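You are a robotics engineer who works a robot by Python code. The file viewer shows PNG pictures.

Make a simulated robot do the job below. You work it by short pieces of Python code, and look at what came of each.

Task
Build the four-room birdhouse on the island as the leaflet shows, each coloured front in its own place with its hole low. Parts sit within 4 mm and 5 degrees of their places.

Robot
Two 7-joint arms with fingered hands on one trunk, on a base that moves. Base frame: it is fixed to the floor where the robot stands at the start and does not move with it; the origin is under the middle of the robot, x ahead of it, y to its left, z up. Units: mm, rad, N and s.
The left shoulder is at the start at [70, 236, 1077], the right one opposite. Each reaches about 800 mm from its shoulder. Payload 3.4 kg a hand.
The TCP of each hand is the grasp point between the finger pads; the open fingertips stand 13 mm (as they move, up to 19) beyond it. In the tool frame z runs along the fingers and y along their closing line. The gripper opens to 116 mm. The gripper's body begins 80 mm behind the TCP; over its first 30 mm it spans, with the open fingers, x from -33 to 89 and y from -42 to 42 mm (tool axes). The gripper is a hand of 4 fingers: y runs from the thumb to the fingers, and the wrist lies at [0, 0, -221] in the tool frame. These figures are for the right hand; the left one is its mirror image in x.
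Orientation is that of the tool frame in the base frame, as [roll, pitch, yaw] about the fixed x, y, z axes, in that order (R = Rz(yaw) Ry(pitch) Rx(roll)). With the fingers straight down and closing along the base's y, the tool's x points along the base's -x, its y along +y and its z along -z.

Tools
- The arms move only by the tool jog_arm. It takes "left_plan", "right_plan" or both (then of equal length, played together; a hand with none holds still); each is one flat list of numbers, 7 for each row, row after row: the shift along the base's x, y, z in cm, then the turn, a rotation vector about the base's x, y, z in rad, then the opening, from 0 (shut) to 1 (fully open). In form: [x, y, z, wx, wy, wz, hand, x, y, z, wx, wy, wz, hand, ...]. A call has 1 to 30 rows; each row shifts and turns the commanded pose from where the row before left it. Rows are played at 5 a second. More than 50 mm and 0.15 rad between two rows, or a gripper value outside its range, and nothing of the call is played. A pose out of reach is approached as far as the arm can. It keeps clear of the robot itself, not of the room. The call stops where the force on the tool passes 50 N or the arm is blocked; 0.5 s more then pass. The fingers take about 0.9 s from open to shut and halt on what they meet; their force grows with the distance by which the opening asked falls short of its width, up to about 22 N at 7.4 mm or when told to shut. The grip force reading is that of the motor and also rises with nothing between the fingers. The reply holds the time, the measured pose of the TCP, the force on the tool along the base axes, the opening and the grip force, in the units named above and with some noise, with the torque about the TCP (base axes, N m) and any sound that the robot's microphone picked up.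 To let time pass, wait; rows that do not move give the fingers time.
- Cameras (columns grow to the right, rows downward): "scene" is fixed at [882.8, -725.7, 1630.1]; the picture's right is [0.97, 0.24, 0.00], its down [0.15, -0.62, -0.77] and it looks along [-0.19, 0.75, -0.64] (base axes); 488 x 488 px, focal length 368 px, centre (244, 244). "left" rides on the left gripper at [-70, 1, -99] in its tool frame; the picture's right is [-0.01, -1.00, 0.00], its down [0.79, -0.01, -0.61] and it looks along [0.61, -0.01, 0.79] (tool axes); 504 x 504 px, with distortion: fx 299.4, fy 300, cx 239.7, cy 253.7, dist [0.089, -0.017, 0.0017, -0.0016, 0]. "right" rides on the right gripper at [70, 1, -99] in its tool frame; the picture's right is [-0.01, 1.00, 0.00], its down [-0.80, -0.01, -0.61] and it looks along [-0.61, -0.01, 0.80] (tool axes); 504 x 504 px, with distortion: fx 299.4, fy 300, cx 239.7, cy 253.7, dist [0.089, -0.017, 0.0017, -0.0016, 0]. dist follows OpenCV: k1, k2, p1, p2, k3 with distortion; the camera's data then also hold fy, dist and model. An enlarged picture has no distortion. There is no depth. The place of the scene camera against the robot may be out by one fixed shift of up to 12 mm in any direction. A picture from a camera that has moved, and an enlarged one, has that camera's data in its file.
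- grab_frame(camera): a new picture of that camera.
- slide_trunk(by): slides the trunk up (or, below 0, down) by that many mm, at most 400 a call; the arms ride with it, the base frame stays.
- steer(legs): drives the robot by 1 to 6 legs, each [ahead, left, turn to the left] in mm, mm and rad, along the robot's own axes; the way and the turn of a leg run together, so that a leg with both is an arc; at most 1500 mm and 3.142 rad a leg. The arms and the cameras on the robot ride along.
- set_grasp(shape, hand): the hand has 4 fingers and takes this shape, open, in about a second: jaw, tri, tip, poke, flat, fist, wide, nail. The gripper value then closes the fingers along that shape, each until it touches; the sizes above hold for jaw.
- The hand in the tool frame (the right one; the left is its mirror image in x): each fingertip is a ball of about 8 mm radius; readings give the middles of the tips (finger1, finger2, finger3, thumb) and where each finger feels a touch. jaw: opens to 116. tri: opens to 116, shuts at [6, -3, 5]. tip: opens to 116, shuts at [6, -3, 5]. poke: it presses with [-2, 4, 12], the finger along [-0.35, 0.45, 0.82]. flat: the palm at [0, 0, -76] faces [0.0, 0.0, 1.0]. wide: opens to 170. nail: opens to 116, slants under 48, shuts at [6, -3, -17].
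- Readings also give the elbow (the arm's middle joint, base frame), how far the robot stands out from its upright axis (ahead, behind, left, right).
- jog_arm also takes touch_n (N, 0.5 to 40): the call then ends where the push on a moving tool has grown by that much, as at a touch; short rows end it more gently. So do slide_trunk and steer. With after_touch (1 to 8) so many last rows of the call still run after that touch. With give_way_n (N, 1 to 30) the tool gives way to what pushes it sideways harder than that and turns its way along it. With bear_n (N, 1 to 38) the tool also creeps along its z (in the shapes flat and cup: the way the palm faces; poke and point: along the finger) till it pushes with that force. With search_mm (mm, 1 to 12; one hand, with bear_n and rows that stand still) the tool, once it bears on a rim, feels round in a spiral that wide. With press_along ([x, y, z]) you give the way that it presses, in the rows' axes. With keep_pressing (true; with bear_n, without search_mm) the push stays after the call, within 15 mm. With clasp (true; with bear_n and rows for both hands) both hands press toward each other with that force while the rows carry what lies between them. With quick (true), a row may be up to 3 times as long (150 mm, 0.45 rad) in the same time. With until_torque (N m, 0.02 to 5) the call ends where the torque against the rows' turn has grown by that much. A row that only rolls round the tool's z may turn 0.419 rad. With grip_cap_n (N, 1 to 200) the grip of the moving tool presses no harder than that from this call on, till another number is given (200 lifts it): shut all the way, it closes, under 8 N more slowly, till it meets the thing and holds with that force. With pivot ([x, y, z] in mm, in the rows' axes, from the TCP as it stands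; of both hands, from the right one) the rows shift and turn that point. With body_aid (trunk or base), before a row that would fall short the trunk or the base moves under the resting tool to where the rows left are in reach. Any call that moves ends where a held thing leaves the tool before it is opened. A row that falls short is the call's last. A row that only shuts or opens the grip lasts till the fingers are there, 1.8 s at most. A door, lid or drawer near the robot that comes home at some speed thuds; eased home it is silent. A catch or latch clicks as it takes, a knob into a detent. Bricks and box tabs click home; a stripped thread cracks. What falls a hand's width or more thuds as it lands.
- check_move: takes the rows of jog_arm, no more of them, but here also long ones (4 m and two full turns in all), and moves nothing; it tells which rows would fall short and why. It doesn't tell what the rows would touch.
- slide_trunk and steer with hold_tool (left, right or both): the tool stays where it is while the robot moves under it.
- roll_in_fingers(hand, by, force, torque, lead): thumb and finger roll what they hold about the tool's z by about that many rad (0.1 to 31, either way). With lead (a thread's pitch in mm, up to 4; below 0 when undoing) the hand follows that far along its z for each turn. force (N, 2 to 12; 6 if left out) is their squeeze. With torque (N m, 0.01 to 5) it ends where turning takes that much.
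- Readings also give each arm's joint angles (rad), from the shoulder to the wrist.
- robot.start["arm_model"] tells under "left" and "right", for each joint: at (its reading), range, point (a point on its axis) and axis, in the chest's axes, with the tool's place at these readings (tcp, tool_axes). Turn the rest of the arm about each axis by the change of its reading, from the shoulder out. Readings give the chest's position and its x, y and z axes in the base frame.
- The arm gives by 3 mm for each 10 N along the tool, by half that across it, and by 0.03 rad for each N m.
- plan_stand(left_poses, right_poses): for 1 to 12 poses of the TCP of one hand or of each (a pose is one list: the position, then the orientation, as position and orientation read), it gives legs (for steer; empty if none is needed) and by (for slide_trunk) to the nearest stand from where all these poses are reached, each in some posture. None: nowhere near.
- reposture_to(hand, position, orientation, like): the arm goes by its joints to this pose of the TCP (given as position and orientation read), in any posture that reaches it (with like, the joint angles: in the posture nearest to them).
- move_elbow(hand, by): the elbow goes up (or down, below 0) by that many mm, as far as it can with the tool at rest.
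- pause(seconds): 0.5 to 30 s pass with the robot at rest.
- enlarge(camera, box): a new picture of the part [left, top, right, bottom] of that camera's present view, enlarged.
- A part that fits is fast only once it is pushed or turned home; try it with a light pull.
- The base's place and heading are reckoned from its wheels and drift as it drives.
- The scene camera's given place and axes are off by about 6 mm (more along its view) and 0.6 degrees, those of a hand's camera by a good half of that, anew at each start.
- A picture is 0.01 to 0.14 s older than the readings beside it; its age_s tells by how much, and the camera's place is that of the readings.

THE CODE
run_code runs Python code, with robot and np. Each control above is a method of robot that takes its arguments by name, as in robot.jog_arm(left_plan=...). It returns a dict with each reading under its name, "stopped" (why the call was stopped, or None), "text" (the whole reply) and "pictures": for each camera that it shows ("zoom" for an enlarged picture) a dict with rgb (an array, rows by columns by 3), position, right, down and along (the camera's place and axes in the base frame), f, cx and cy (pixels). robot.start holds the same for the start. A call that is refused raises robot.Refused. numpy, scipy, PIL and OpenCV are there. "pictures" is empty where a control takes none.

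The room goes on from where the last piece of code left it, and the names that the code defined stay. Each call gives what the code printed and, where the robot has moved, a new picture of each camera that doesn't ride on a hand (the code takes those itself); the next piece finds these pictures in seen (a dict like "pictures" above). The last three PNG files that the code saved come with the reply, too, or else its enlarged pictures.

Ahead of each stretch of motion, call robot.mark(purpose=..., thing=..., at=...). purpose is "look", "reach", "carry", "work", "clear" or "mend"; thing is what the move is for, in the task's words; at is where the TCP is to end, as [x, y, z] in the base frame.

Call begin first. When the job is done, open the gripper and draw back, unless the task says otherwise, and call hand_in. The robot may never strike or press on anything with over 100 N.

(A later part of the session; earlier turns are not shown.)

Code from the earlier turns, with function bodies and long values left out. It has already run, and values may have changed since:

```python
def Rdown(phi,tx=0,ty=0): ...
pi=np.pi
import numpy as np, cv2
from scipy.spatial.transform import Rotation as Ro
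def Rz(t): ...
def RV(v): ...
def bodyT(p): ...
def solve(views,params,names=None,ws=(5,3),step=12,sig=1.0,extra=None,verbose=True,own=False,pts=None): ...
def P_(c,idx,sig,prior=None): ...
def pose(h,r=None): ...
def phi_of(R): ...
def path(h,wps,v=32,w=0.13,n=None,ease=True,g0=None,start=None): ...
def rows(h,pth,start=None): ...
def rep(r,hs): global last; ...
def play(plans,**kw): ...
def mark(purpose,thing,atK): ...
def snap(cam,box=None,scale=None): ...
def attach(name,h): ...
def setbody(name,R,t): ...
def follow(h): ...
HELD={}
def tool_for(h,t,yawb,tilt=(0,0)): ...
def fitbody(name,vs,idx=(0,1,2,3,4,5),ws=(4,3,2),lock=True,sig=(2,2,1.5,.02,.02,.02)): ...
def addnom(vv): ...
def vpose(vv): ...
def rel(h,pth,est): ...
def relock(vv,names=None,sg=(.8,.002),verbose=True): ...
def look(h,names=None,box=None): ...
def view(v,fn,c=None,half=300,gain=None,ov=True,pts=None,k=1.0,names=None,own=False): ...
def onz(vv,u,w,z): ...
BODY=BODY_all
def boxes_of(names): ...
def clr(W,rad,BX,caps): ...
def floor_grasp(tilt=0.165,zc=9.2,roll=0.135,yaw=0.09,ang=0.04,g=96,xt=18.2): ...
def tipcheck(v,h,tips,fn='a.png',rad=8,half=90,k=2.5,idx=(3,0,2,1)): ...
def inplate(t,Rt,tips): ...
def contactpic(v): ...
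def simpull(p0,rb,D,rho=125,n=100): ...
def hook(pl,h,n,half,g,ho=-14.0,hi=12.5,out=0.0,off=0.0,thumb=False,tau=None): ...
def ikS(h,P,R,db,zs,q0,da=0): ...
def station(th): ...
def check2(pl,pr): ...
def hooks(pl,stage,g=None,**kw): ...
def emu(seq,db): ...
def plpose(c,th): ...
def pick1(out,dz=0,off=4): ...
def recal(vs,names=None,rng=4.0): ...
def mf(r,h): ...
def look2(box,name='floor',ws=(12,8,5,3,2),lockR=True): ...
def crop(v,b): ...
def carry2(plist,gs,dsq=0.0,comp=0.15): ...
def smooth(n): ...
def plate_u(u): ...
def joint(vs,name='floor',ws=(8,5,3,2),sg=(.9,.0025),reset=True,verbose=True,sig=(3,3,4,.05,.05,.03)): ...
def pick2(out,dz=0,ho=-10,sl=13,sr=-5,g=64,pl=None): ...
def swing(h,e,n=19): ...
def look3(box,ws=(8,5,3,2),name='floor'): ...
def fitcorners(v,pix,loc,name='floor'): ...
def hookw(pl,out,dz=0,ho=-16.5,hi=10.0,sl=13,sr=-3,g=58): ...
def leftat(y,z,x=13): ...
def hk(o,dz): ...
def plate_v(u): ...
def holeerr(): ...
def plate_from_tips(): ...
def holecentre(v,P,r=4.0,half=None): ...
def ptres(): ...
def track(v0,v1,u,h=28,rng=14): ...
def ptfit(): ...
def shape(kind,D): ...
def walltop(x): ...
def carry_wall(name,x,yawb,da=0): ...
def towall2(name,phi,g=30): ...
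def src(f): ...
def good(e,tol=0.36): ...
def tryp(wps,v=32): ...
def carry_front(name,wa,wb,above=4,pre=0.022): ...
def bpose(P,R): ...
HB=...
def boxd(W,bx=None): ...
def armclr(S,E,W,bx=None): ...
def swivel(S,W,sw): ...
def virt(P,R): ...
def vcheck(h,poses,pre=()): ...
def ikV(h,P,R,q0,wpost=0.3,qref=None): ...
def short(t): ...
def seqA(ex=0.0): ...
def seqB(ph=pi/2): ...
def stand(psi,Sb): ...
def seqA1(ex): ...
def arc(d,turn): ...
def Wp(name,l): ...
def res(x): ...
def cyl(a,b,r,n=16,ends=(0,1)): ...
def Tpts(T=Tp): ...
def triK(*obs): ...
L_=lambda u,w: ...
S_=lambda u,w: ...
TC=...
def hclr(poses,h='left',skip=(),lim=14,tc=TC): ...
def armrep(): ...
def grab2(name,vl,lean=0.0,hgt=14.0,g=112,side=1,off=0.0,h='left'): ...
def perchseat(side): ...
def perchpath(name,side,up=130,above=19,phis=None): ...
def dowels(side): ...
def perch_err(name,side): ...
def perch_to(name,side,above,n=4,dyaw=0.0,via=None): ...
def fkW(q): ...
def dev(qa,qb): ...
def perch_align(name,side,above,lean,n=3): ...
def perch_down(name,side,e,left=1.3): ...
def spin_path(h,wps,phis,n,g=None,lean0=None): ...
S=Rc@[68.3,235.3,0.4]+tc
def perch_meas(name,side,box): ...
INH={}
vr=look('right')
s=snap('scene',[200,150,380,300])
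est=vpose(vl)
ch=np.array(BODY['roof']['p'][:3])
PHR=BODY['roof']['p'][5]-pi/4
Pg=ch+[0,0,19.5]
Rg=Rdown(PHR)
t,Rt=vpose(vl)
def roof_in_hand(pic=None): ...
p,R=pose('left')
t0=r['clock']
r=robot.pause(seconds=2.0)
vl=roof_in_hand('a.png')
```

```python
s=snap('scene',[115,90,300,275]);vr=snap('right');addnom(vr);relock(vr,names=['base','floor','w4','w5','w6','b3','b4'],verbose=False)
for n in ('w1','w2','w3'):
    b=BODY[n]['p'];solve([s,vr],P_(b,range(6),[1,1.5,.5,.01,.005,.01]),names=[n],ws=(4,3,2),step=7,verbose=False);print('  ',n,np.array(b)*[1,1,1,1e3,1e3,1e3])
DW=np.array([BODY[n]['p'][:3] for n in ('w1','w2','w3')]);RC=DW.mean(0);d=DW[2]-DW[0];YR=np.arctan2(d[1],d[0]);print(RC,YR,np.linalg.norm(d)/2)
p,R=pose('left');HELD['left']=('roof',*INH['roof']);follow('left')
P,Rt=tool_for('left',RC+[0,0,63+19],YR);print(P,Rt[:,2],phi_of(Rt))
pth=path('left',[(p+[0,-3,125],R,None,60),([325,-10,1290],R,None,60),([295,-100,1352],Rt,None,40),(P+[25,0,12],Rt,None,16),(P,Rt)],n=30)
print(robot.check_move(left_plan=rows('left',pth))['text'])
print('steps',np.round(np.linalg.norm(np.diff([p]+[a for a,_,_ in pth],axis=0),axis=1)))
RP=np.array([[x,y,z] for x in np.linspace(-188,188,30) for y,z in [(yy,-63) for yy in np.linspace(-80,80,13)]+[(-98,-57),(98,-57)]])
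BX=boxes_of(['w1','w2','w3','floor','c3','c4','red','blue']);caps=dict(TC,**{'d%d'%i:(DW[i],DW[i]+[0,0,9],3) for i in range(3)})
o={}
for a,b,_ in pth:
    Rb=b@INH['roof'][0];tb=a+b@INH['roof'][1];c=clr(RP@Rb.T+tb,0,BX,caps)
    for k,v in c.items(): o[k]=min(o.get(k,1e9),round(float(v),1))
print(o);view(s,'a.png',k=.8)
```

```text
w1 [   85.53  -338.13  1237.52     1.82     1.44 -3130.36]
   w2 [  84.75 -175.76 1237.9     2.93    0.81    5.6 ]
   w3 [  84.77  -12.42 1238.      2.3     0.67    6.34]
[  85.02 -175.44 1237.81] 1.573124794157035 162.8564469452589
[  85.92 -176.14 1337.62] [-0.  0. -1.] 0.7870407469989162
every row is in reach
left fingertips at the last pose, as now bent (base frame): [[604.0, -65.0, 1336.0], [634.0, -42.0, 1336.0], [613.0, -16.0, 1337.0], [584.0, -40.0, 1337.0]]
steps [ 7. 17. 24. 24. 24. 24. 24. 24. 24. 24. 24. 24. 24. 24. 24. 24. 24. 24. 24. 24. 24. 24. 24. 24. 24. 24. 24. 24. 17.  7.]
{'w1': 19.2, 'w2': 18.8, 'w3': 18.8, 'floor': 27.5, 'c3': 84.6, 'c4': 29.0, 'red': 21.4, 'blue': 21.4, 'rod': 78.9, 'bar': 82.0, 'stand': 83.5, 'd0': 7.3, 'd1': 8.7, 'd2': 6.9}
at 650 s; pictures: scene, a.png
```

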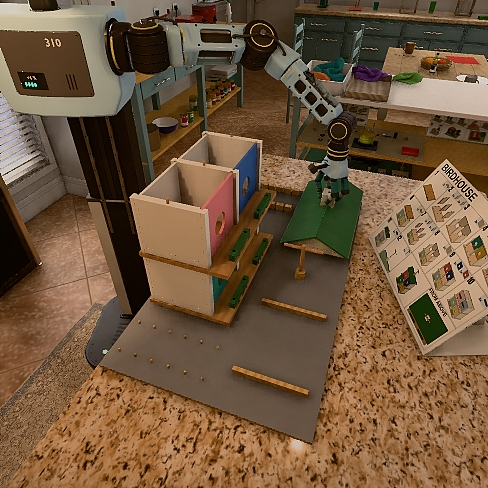

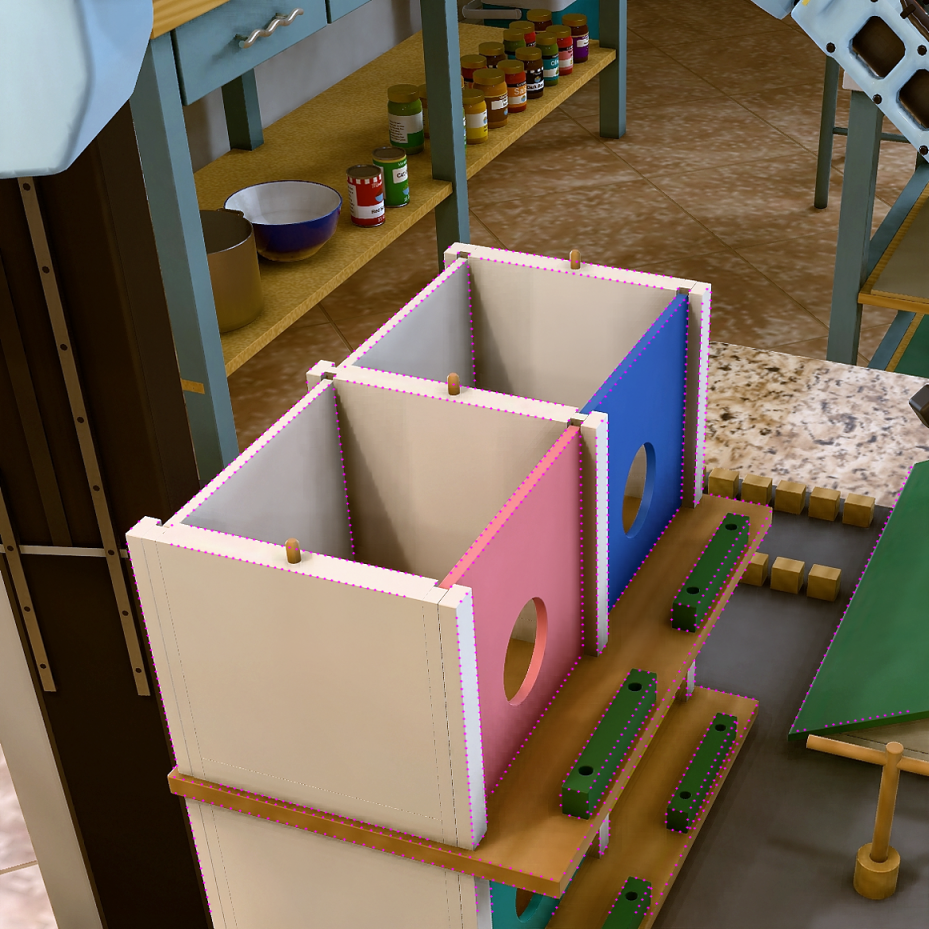

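```python
P,Rt=tool_for('left',RC+[0,0,63+24],YR)
pth=path('left',[(p+[0,-3,125],R,None,60),([328,-10,1292],R,None,60),([297,-100,1356],Rt,None,40),(P+[25,0,11],Rt,None,16),(P,Rt)],n=30)
assert robot.check_move(left_plan=rows('left',pth))['text'].startswith('every')
r=play({'left':pth});follow('left');armrep()
RB=[110,70,300,260]
def roof_meas(pics=True):
    vl=roof_in_hand();t,Rt=pose('left');setbody('roof',Rt@INH['roof'][0],t+Rt@INH['roof'][1])
    vr=snap('right');addnom(vr);relock(vr,names=['base','floor','w1','w2','w3','w4','w5','w6','b1','b2','b3','b4'],verbose=False);s=snap('scene',RB)
    b=BODY['roof']['p'];cov=solve([s,vr],[(b,i,b[i],sg) for i,sg in zip(range(6),[2,2,2,.006,.006,.006])],names=['roof'],ws=(8,5,3,2),step=7);attach('roof','left')
    Rb,tb=bodyT(b);e=[tb+Rb@[x,0,-63]-DW[i] for i,x in enumerate((-163.3,0,163.3))]
    print('  roof',np.array(b)*[1,1,1,1e3,1e3,1e3],'+-',cov*[1,1,1,1e3,1e3,1e3]);print('  hole minus dowel foot',*e)
    if pics: view(s,'a.png',k=.9);view(vr,'b.png',c=RC+[0,0,-20],half=(380,260),k=1.6)
    return vl,vr,s,e
vl,vr,s,e=roof_meas();view(vl,'c.png',k=.5,ov=False)
```

```text
t 656.3 stopped: None
 left K=[  85.6 -178.  1343.1] phi=0.7904 tilt=[5.3 9.6] F=[-0.9 -0.9 -6.2] T=[0.01 0.   0.02] w=24.8 g=21.5 q=[ 0.85  2.   -0.49  2.24  2.05 -1.7   0.91]
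   ["left joints allow a turn about the tool's z of: [4.014, -2.443]", 'left_touch=[[-15.0, 12.7, 3.3], [15.0, 12.8, 3.3], [15.0, -13.1, 2.9], [-15.0, -12.9, 2.7]]']
  S [-129.  -10. 1426.] E [  95.  123. 1513.] W [  88. -179. 1564.] clear [158. 226.]
  roof in tool [-0.09 -0.89 18.07] turn [-9.93  2.43  4.97]
  scene n 232 med 0.3 in1px 0.94
  right n 103 med 0.48 in1px 0.8
  roof [  84.28 -178.82 1324.14    1.19    2.87 1568.9 ] +- [0.12 0.19 0.11 0.49 1.01 0.7 ]
  hole minus dowel foot [-1.74 -3.91 23.43] [-0.65 -2.98 23.23] [-0.36 -3.02 23.33]
b.png offset 345 586 k 1.6
at 656 s; pictures: scene, a.png, b.png, c.png
```

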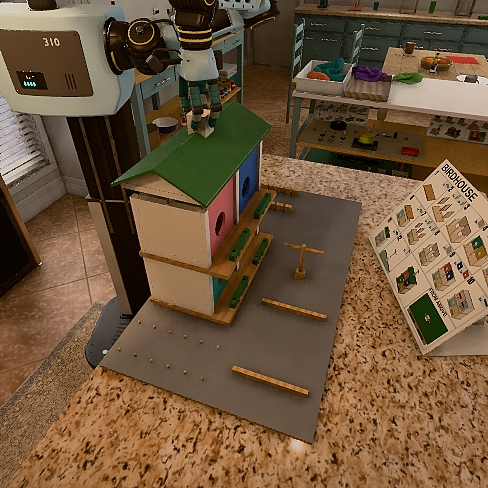

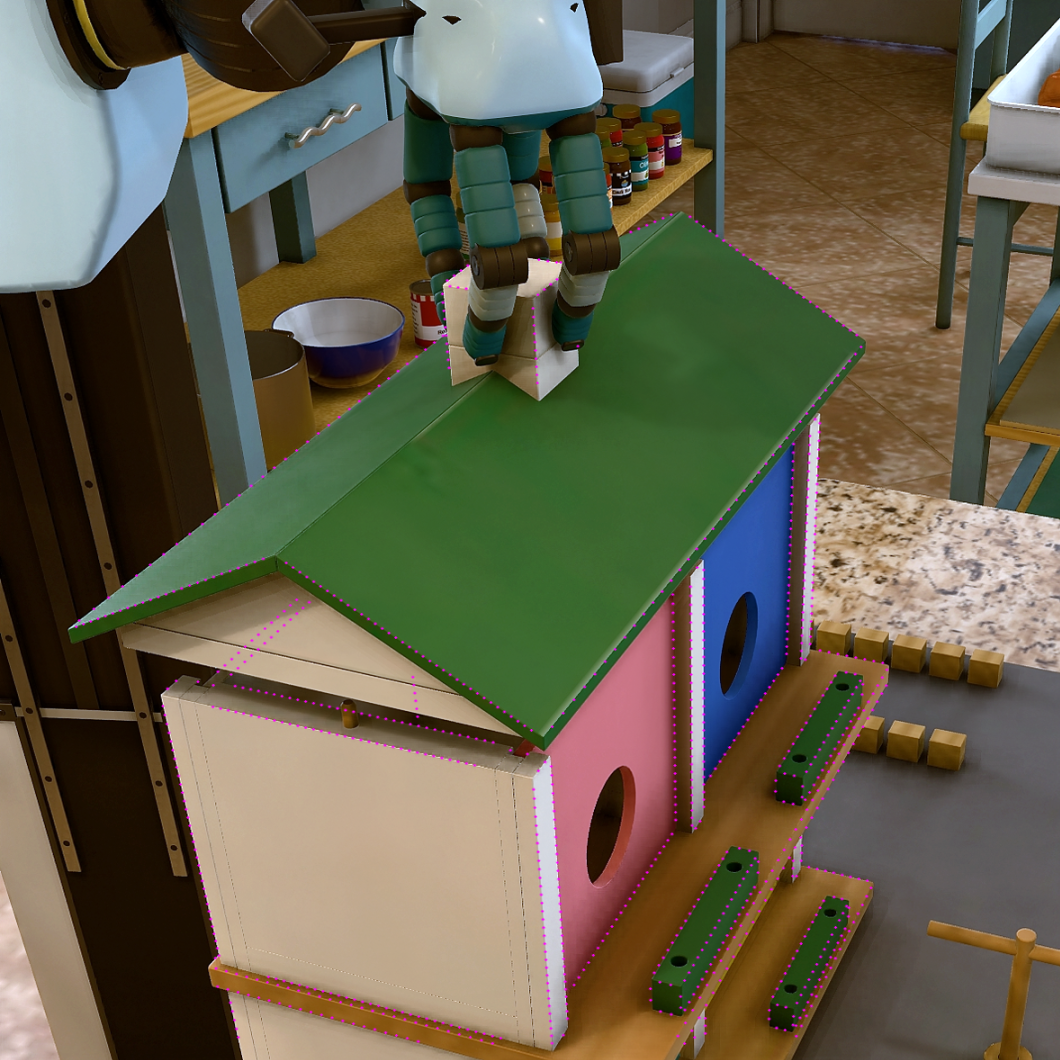

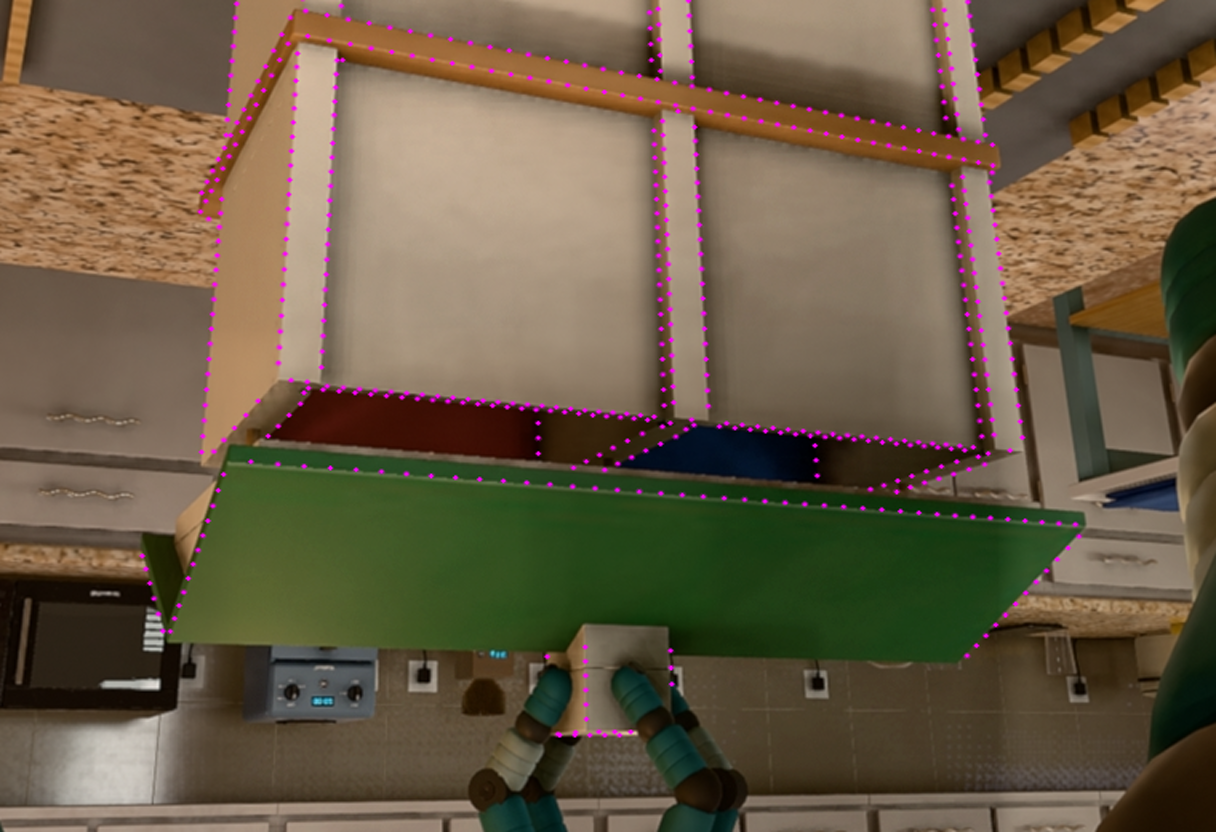

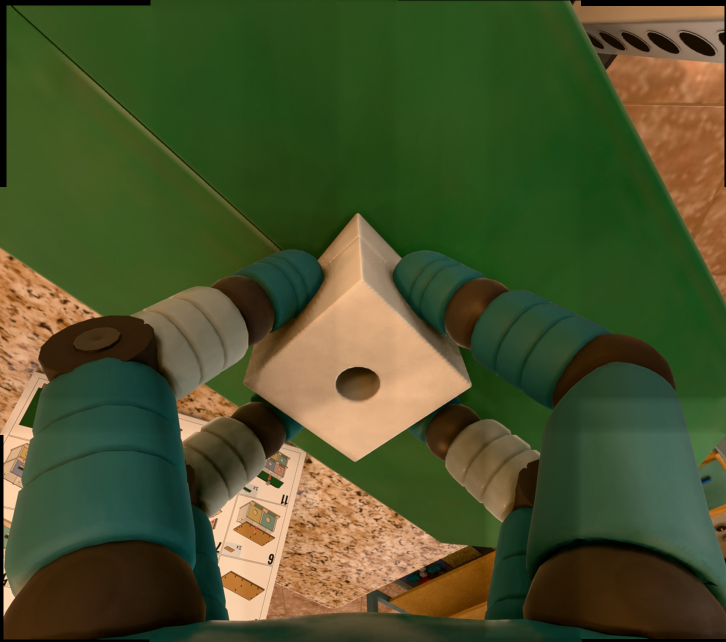

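```python
p,R=pose('left');d=-np.mean(e,0);d[2]+=14.0;dy=(e[2][0]-e[0][0])/326.6;print(d,dy)
Rn=RV([0,0,dy])@R
r=play({'left':[(p+d*[0.5,0.5,0.3],Rn,0),(p+d*[1,1,0.7],Rn,0),(p+d,Rn,0),(p+d,Rn,0)]});follow('left')
vl,vr,s,e=roof_meas()
```

```text
[ 0.92  3.3  -9.33] 0.004223994682074105
t 657.8 stopped: None
 left K=[  85.8 -175.3 1333.8] phi=0.7904 tilt=[5.3 9.6] F=[-0.5 -0.3 -5.9] T=[-0.    0.01  0.03] w=24.8 g=21.7 q=[ 0.86  2.02 -0.54  2.25  2.04 -1.67  0.9 ]
   ["left joints allow a turn about the tool's z of: [4.014, -2.443]", 'left_touch=[[-15.0, 13.2, 3.4], [15.3, 13.1, 3.4], [14.8, -13.1, 3.1], [-15.3, -12.9, 2.6]]']
  roof in tool [-0.11 -0.91 18.08] turn [-9.68  2.15  7.  ]
  scene n 228 med 0.32 in1px 0.94
  right n 102 med 0.57 in1px 0.78
  roof [  85.39 -176.07 1314.94    1.73    3.99 1568.3 ] +- [0.12 0.19 0.11 0.5  1.04 0.7 ]
  hole minus dowel foot [-0.8  -1.12 14.15] [ 0.39 -0.2  14.04] [ 0.77 -0.24 14.23]
b.png offset 344 586 k 1.6
at 658 s; pictures: scene, a.png, b.png
```

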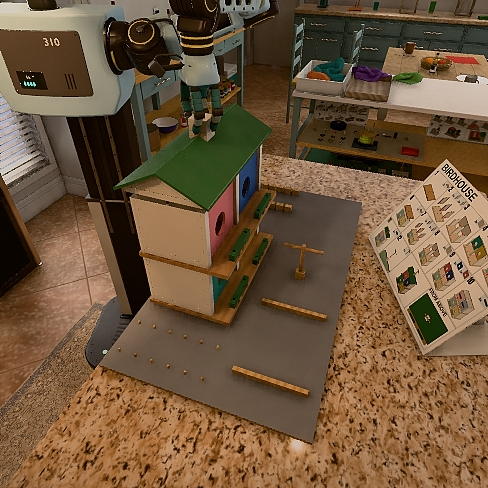

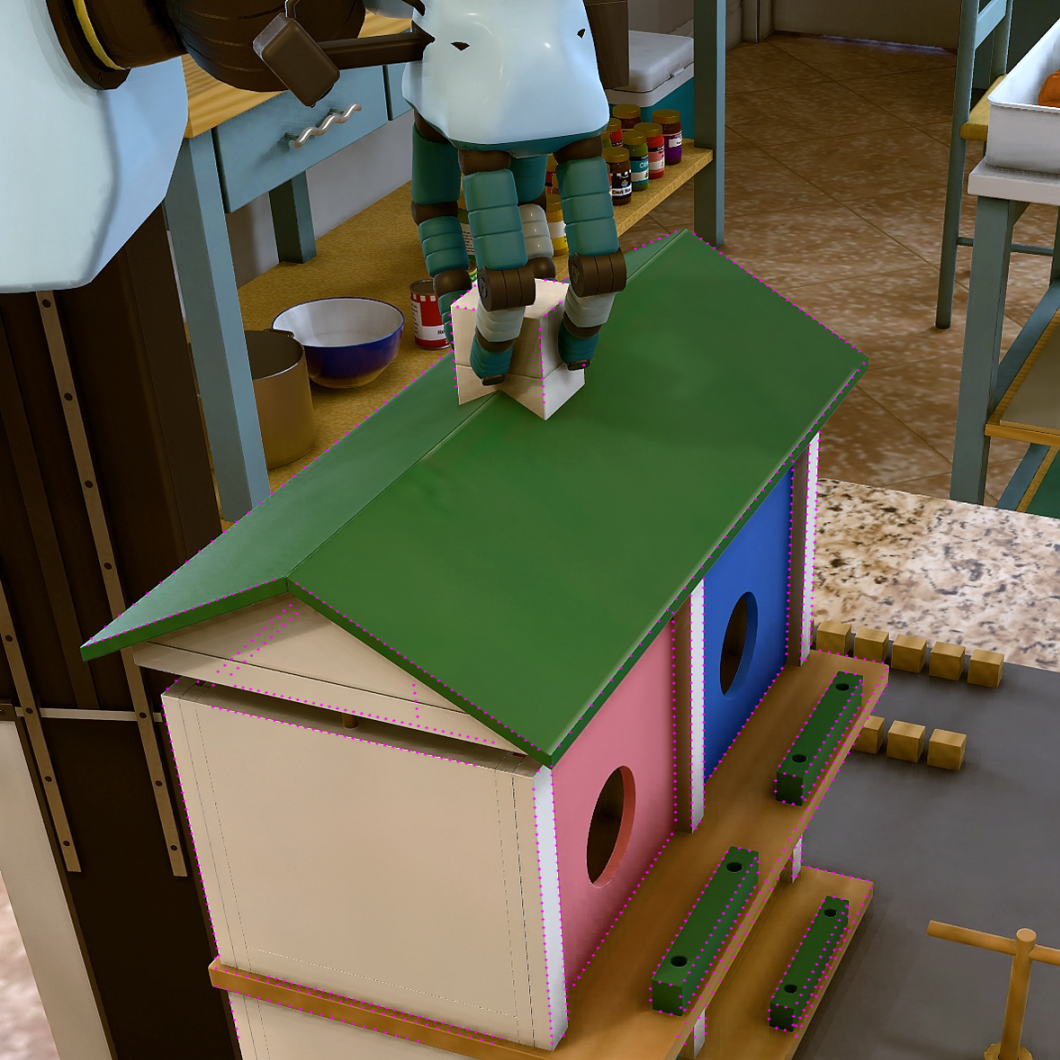

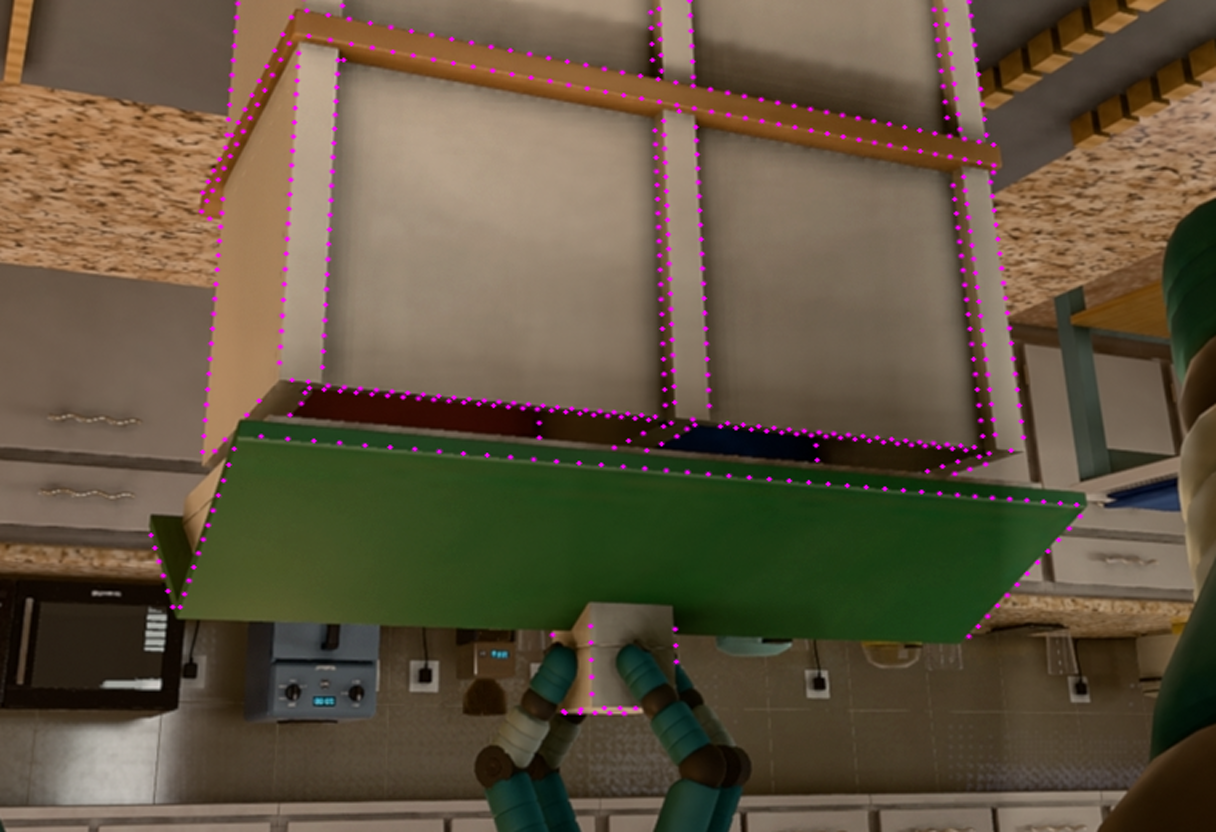

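```python
p,R=pose('left');mark('work','roof',p-[0,0,14])
r=play({'left':[(p+[-0.1,0.5,-z],RV([0,0,0.001])@R,0) for z in (0.8,2.2,4,6.5,9.5,12,13.7,15,16)]},touch_n=3);follow('left')
vl,vr,s,e=roof_meas()
```

```text
t 660.7 stopped: stopped in row 9 (left hand): the force on the tool changed by as much as was asked; the commanded pose now lies on the row's line, as far along as the tool got
 left K=[  87.2 -173.6 1318.4] phi=0.7904 tilt=[5.3 9.6] F=[-0.2 -0.5 -3.7] T=[-0.02  0.01  0.02] w=24.8 g=21.7 q=[ 0.87  2.04 -0.59  2.28  2.02 -1.62  0.89]
   ["left joints allow a turn about the tool's z of: [3.84, -2.443]", 'left_touch=[[-15.3, 13.4, 3.5], [14.6, 13.4, 3.4], [14.7, -12.3, 2.4], [-15.1, -13.2, 3.3]]']
  roof in tool [-0.07 -0.85 18.04] turn [-10.88   3.61   4.84]
  scene n 230 med 0.26 in1px 0.93
  right n 104 med 0.32 in1px 0.73
  roof [  84.98 -174.7  1300.2     1.66    1.09 1570.  ] +- [0.12 0.19 0.11 0.51 1.05 0.7 ]
  hole minus dowel foot [-0.75  0.24 -0.58] [ 0.16  1.17 -0.7 ] [ 0.27  1.13 -0.52]
b.png offset 344 586 k 1.6
at 661 s; pictures: scene, a.png, b.png
```

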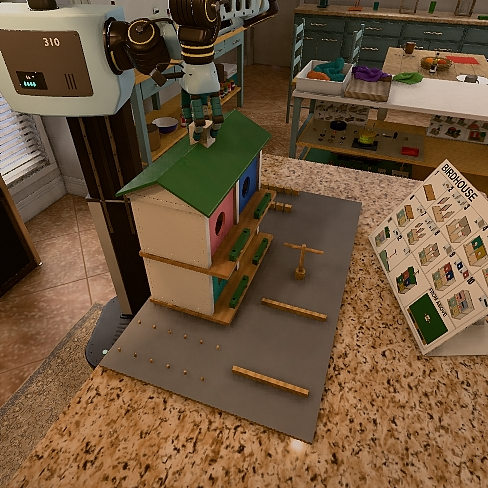

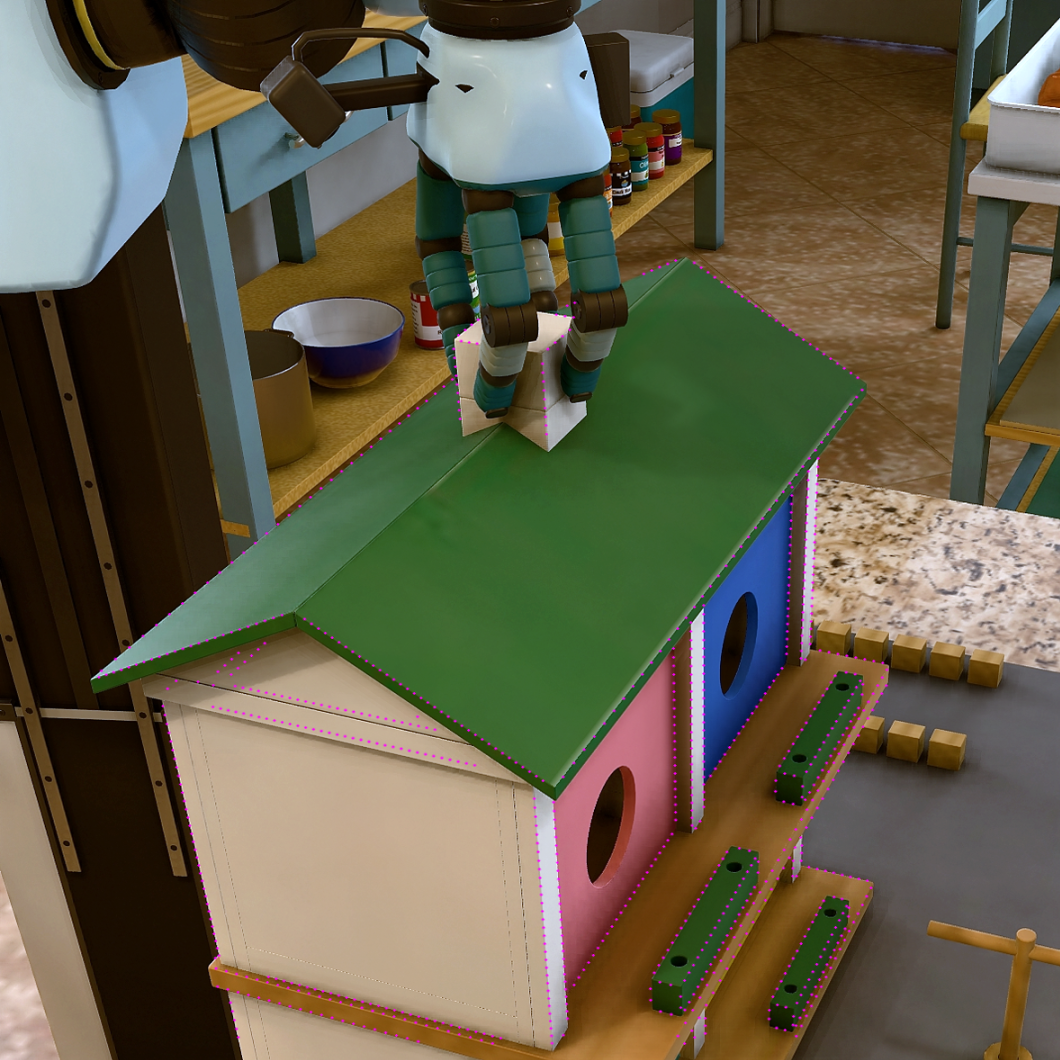

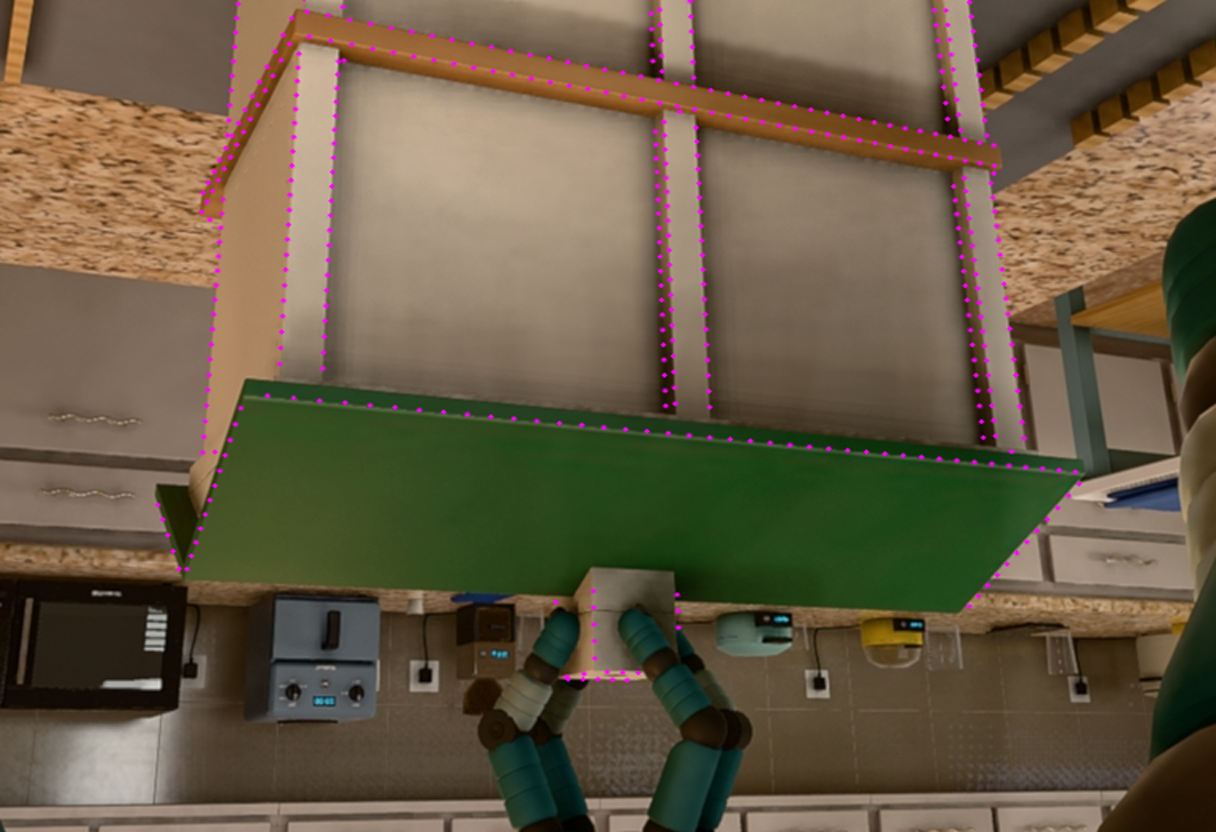

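```python
p,R=pose('left');mark('clear','roof',p+[0,0,45])
r=play({'left':[(p+[0,0,-0.6],R,0),(p+[0,0,-0.6],R,42),(p+[0,0,-0.6],R,42),(p+[0,0,-0.6],R,42)]});HELD.pop('left');print(r.get('left_touch'),r['left_fingertips'])
s=snap('scene',RB);vr=snap('right');addnom(vr);relock(vr,names=['base','floor','w1','w2','w3','w4','w5','w6','b1','b2','b3','b4'],verbose=False)
fitbody('roof',[s,vr],lock=False,sig=(1,1,1,.004,.004,.004))
HB+= [(np.array([-13,-363,1238]),np.array([183,13,1256])),(np.array([20,-363,1238]),np.array([150,13,1282])),(np.array([52,-363,1238]),np.array([118,13,1301]))]
p,R=pose('left');PT=np.array([322.3,-124.3,1020.3]);RT=Rdown(0.005)
pth=path('left',[(p+[0,0,44],R,42,14),([310,-130,1345],Rdown(0.25),20,60),(PT+[0,0,110],RT,16,15),(PT+[0,0,42],RT,16)],v=32)
print(len(pth),hclr(pth[1:],lim=40));print(robot.check_move(left_plan=rows('left',pth+[(PT,RT,16)]))['text'])
for x in (0.5,0.9,1.2): print(np.round(armclr(S,swivel(S,PT+[0,0,221],x),PT+[0,0,221])))
view(s,'a.png',k=.7)
```

```text
t 663.0 stopped: None
 left K=[  86.6 -175.1 1317.1] phi=0.7904 tilt=[5.3 9.6] F=[-0.2 -0.9 -0.4] T=[ 0.01  0.04 -0.01] w=43.3 g=0.2 q=[ 0.87  2.04 -0.6   2.28  2.01 -1.61  0.88]
   ["left joints allow a turn about the tool's z of: [3.84, -2.443]", 'left_mean force=[-0.12, 0.12, 0.02]']
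None [[-19.0, 30.0, 3.8], [19.1, 29.3, 3.7], [18.8, -28.3, 4.7], [-18.9, -28.8, 4.2]]
  scene n 229 med 0.27 in1px 0.93
  right n 110 med 0.39 in1px 0.78
roof [  85.02 -174.88 1300.29    1.57    1.12 1569.93] +- [0.12 0.18 0.11 0.5  1.04 0.7 ]
19 {'rod': (23.3, (19, -16, 5)), 'bar': (22.4, (-19, -16, 5)), 'roof': 8.6}
every row is in reach
left fingertips at the last pose, as now bent (base frame): [[828.0, -41.0, 1019.0], [866.0, -46.0, 1019.0], [873.0, 12.0, 1017.0], [835.0, 16.0, 1018.0]]
[81. 44.]
[60. 34.]
[37. 19.]
at 663 s; pictures: scene, a.png
```

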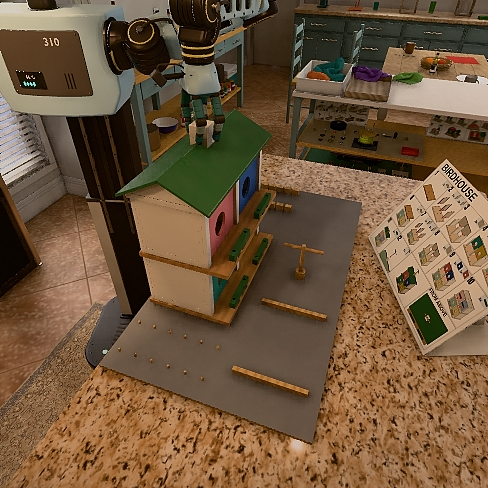

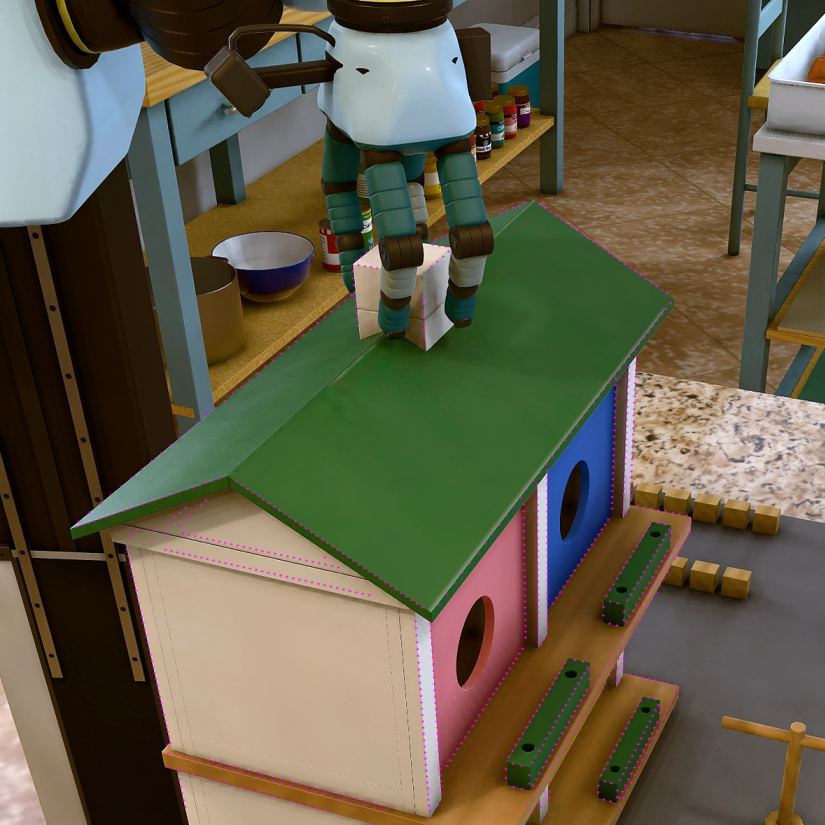

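```python
p,R=pose('left')
pth=path('left',[(p+[0,0,56],R,42,14),([315,-130,1350],Rdown(0.25),20,60),(PT+[0,0,110],RT,16,15),(PT+[0,0,40],RT,16)],v=32)
cl=hclr(pth[2:],lim=40);print(len(pth),cl,[a.round().tolist() for a,_,_ in pth[:5]])
assert robot.check_move(left_plan=rows('left',pth))['text'].startswith('every') and min(v if np.isscalar(v) else v[0] for v in cl.values())>10
mark('reach','T-perch',PT)
r=play({'left':pth});armrep()
vl=look('left');s=snap('scene',[265,195,345,285])
TP=dict(c=np.array([322.3,-124.3]),top=1035.5,zc=1026.6,rc=4,rr=4.7,L=50,yaw=0.005,rs=12,zs=951)
view(vl,'a.png',k=.8,pts=Tpts(TP)[::2]);view(s,'b.png',k=1.8,pts=Tpts(TP)[::4])
```

```text
20 {'rod': (21.9, (19, -16, 5)), 'bar': (20.7, (-19, -16, 5)), 'roof': 23.7} [[87.0, -175.0, 1326.0], [87.0, -175.0, 1348.0], [98.0, -173.0, 1372.0], [128.0, -167.0, 1369.0], [158.0, -161.0, 1366.0]]
t 668.2 stopped: None
 left K=[ 322.4 -123.1 1061.2] phi=0.0064 tilt=[-2.6 -0. ] F=[0.3 0.2 0. ] T=[-0.02  0.02  0.04] w=15.2 g=0.1 q=[ 0.68  1.68 -1.26  1.36  1.8  -1.03 -0.67]
   ["left joints allow a turn about the tool's z of: [2.269, -3.665]"]
  S [-128.  -10. 1427.] E [ 137.   66. 1435.] W [ 322. -122. 1282.] clear [69. 54.]
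Traceback (most recent call last):
  File "code281", line 7, in <module>
    vl=look('left');s=snap('scene',[265,195,345,285])
  File "code40", line 29, in look
    vv=snap(h,box);addnom(vv);relock(vv,names)
                              ~~~~~~^^^^^^^^^^
  File "code40", line 26, in relock
    vv['n'][:]=0;vv['n'][:3]+=coarse(vv,names)[0]
                              ~~~~~~^^^^^^^^^^
  File "code40", line 15, in coarse
    P=np.vstack(Ps);Nn=np.vstack(Ns);gx,gy=gradmag(vv);H,W=gx.shape[:2];best=(-1,None)
ValueError: need at least one array to concatenate
at 668 s; pictures: scene, 4968_zoom.png, 4969_zoom.png, 4970_zoom.png
```

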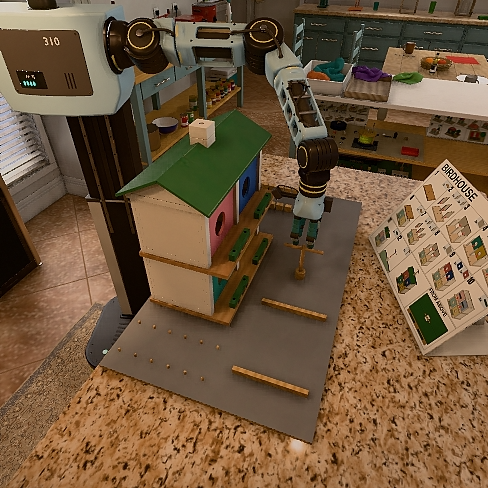

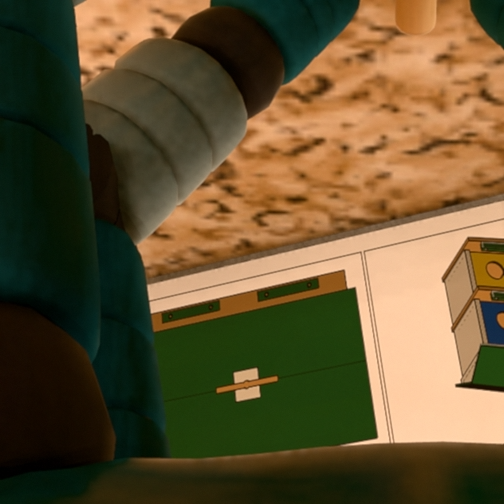

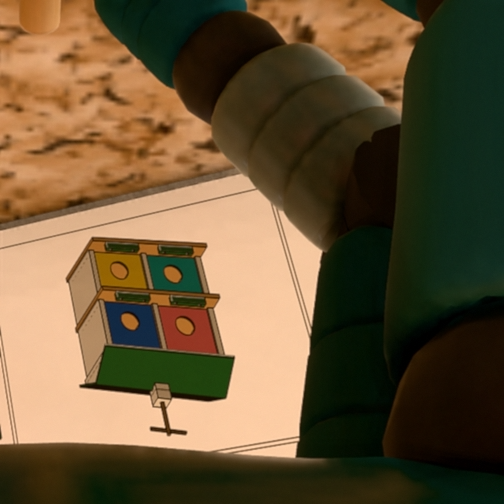

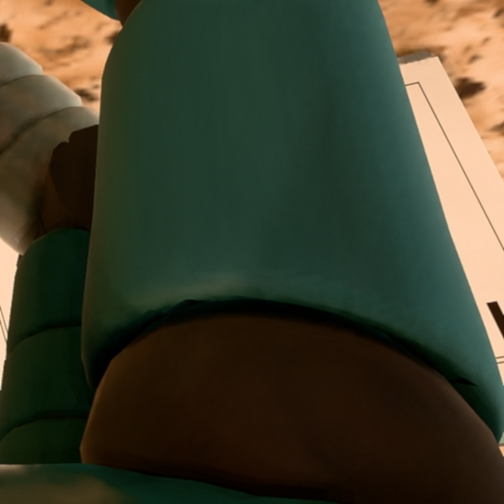

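```python
vl=snap('left');addnom(vl);s=snap('scene',[265,195,345,285])
TP=dict(c=np.array([322.3,-124.3]),top=1035.5,zc=1026.6,rc=4,rr=4.7,L=50,yaw=0.005,rs=12,zs=951)
print(vpose(vl)[0])
view(vl,'a.png',k=1,pts=Tpts(TP)[::2]);view(s,'b.png',k=1.8,pts=Tpts(TP)[::4])
```

```text
[ 322.3  -124.12 1060.49]
at 668 s; pictures: a.png, b.png
```

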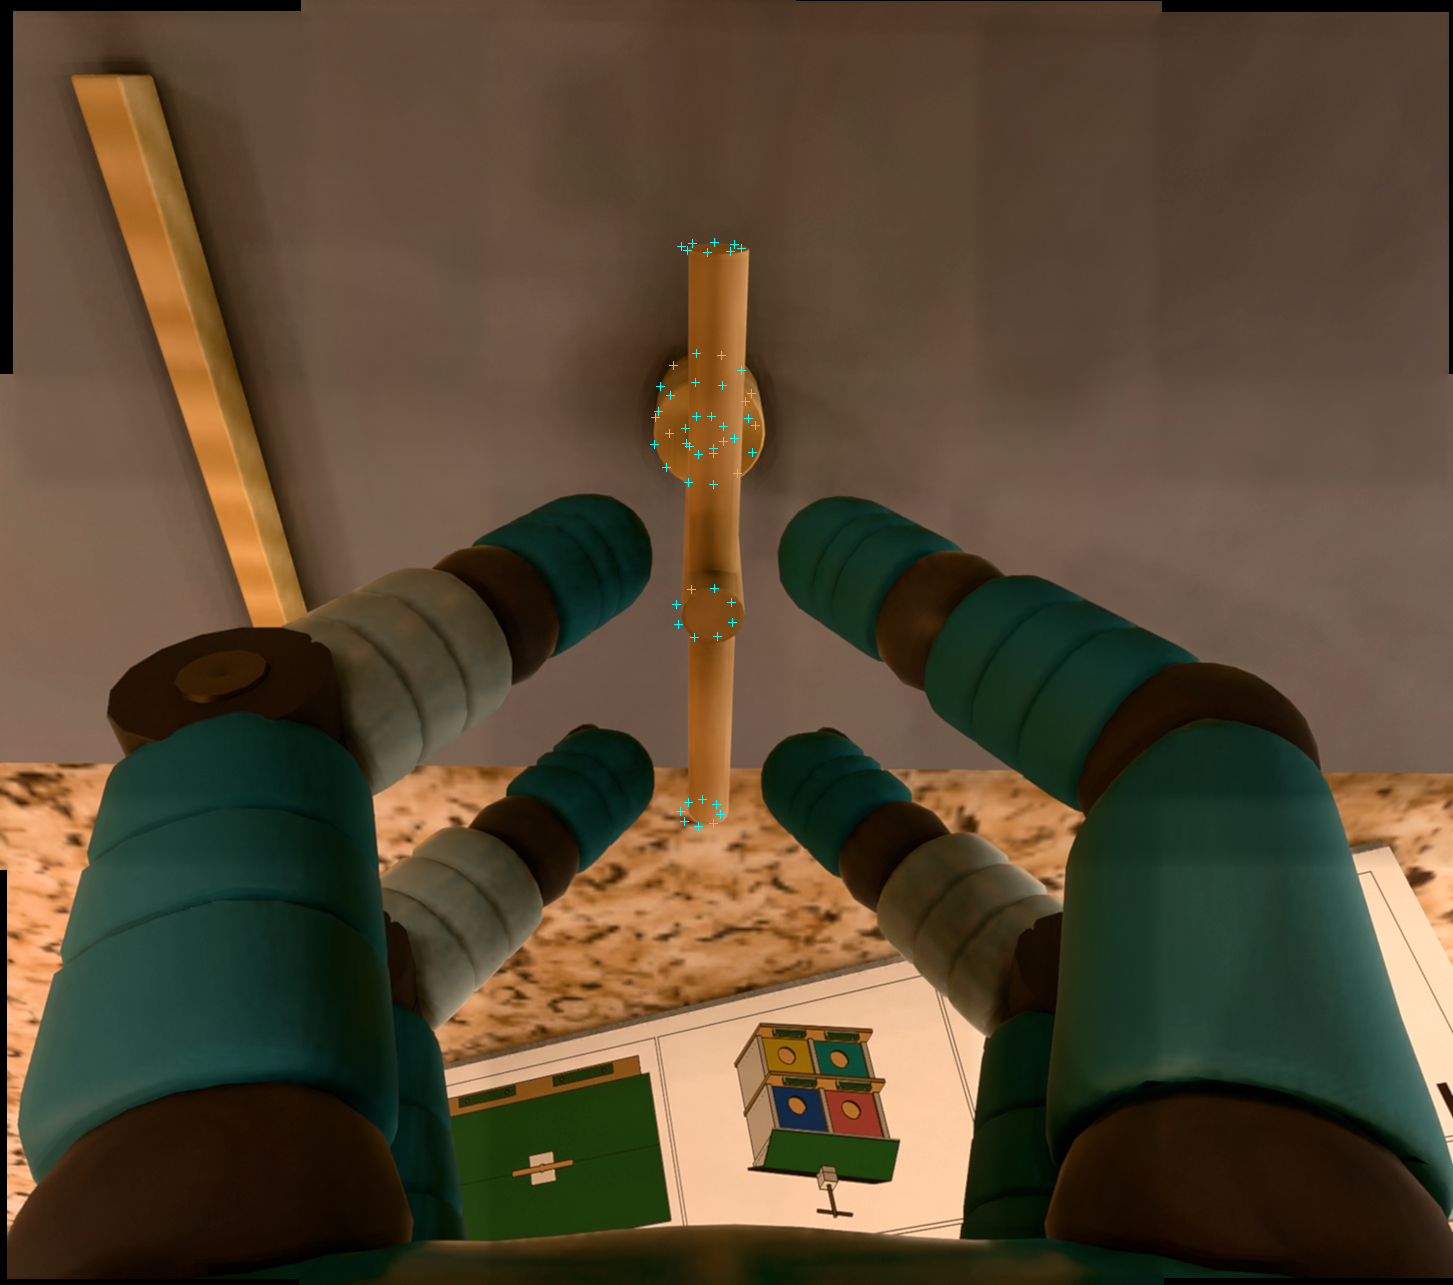

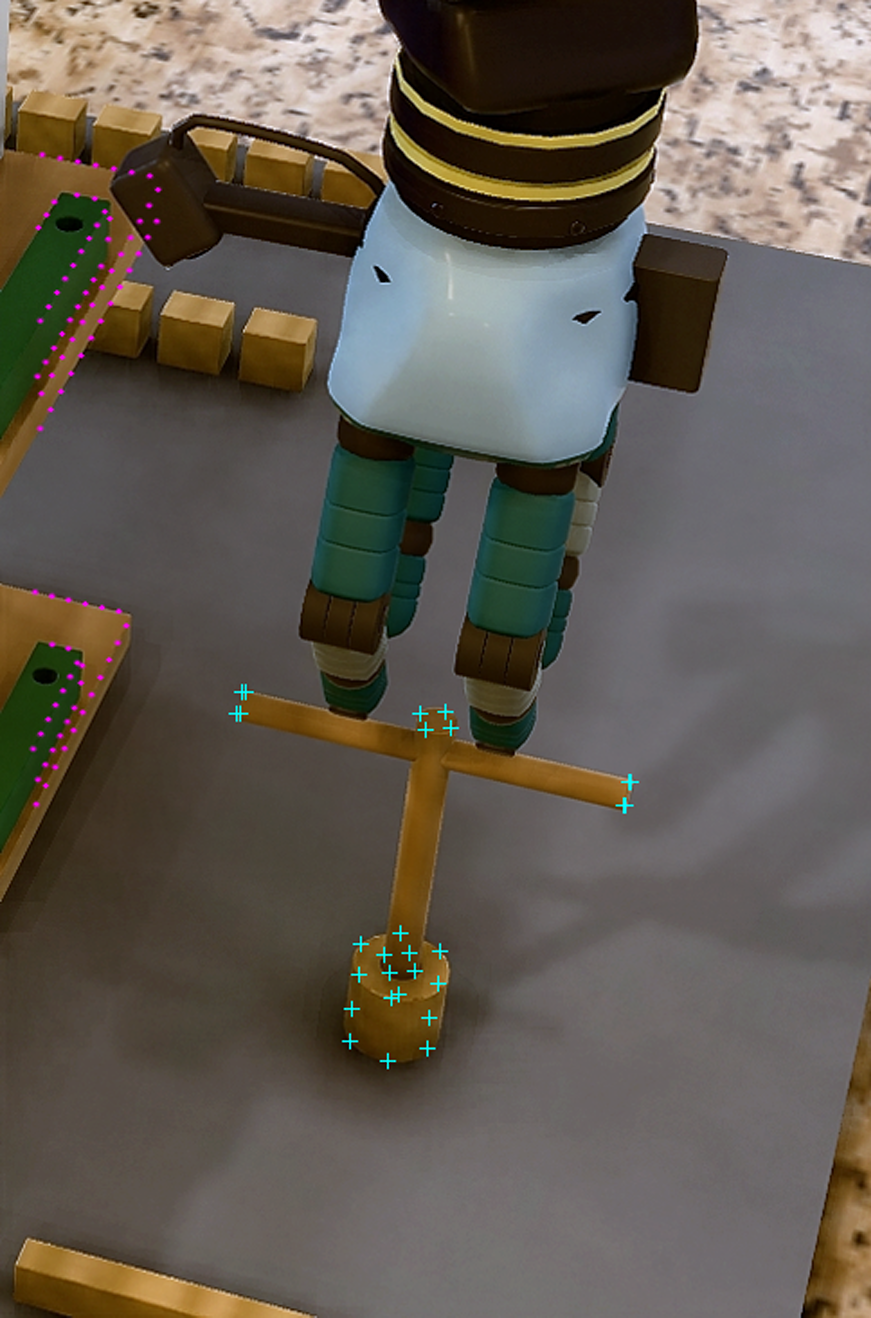

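```python
est=vpose(vl);tt=onz(vl,713,614,1035.5);print(tt,Rdown(0).T@(tt-est[0]))
PT=np.array([tt[0],tt[1]+0.3,1020.0])
r=play({'left':rel('left',[(PT+[0,0,z],RT,16) for z in (35,30,25,20,15,10,5,0)],est)},touch_n=2.5)
print(r.get('left_touch'))
if not r['stopped']:
    p,R=pose('left');r=play({'left':[(p,R,8),(p,R,1.5),(p,R,1.5)]});print(r['left_fingertips'],r.get('left_touch'))
vl=snap('left');addnom(vl);s=snap('scene',[275,215,335,285])
view(vl,'a.png',k=.7,ov=False);view(s,'b.png',k=2,pts=Tpts(TP)[::4]);armrep()
```

```text
[ 322.34 -122.99 1035.5 ] [ 0.04 -1.13 24.99]
t 670.3 stopped: None
 left K=[ 322.5 -123.  1019.8] phi=0.0064 tilt=[-2.6  2. ] F=[-0.1  0.6 -0.1] T=[0.01 0.04 0.  ] w=15.2 g=0.0 q=[ 0.64  1.59 -1.3   1.27  1.82 -0.95 -0.7 ]
   ["left joints allow a turn about the tool's z of: [2.269, -3.665]"]
None
t 671.9 stopped: None
 left K=[ 322.5 -123.  1019.8] phi=0.0064 tilt=[-2.6  2. ] F=[ 0.4 -0.5  0.5] T=[-0.01  0.01  0.01] w=0.0 g=22.0 q=[ 0.64  1.59 -1.3   1.27  1.82 -0.95 -0.7 ]
   ["left joints allow a turn about the tool's z of: [2.269, -3.665]", 'left_mean force=[0.13, 0.08, 0.05]']
[[-18.6, 3.7, 4.4], [18.6, 3.2, 4.1], [19.0, -5.4, 3.9], [-18.5, -2.9, 2.8]] None
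  S [-128.  -10. 1427.] E [ 139.   52. 1414.] W [ 323. -122. 1241.] clear [54. 30.]
at 672 s; pictures: scene, a.png, b.png
```

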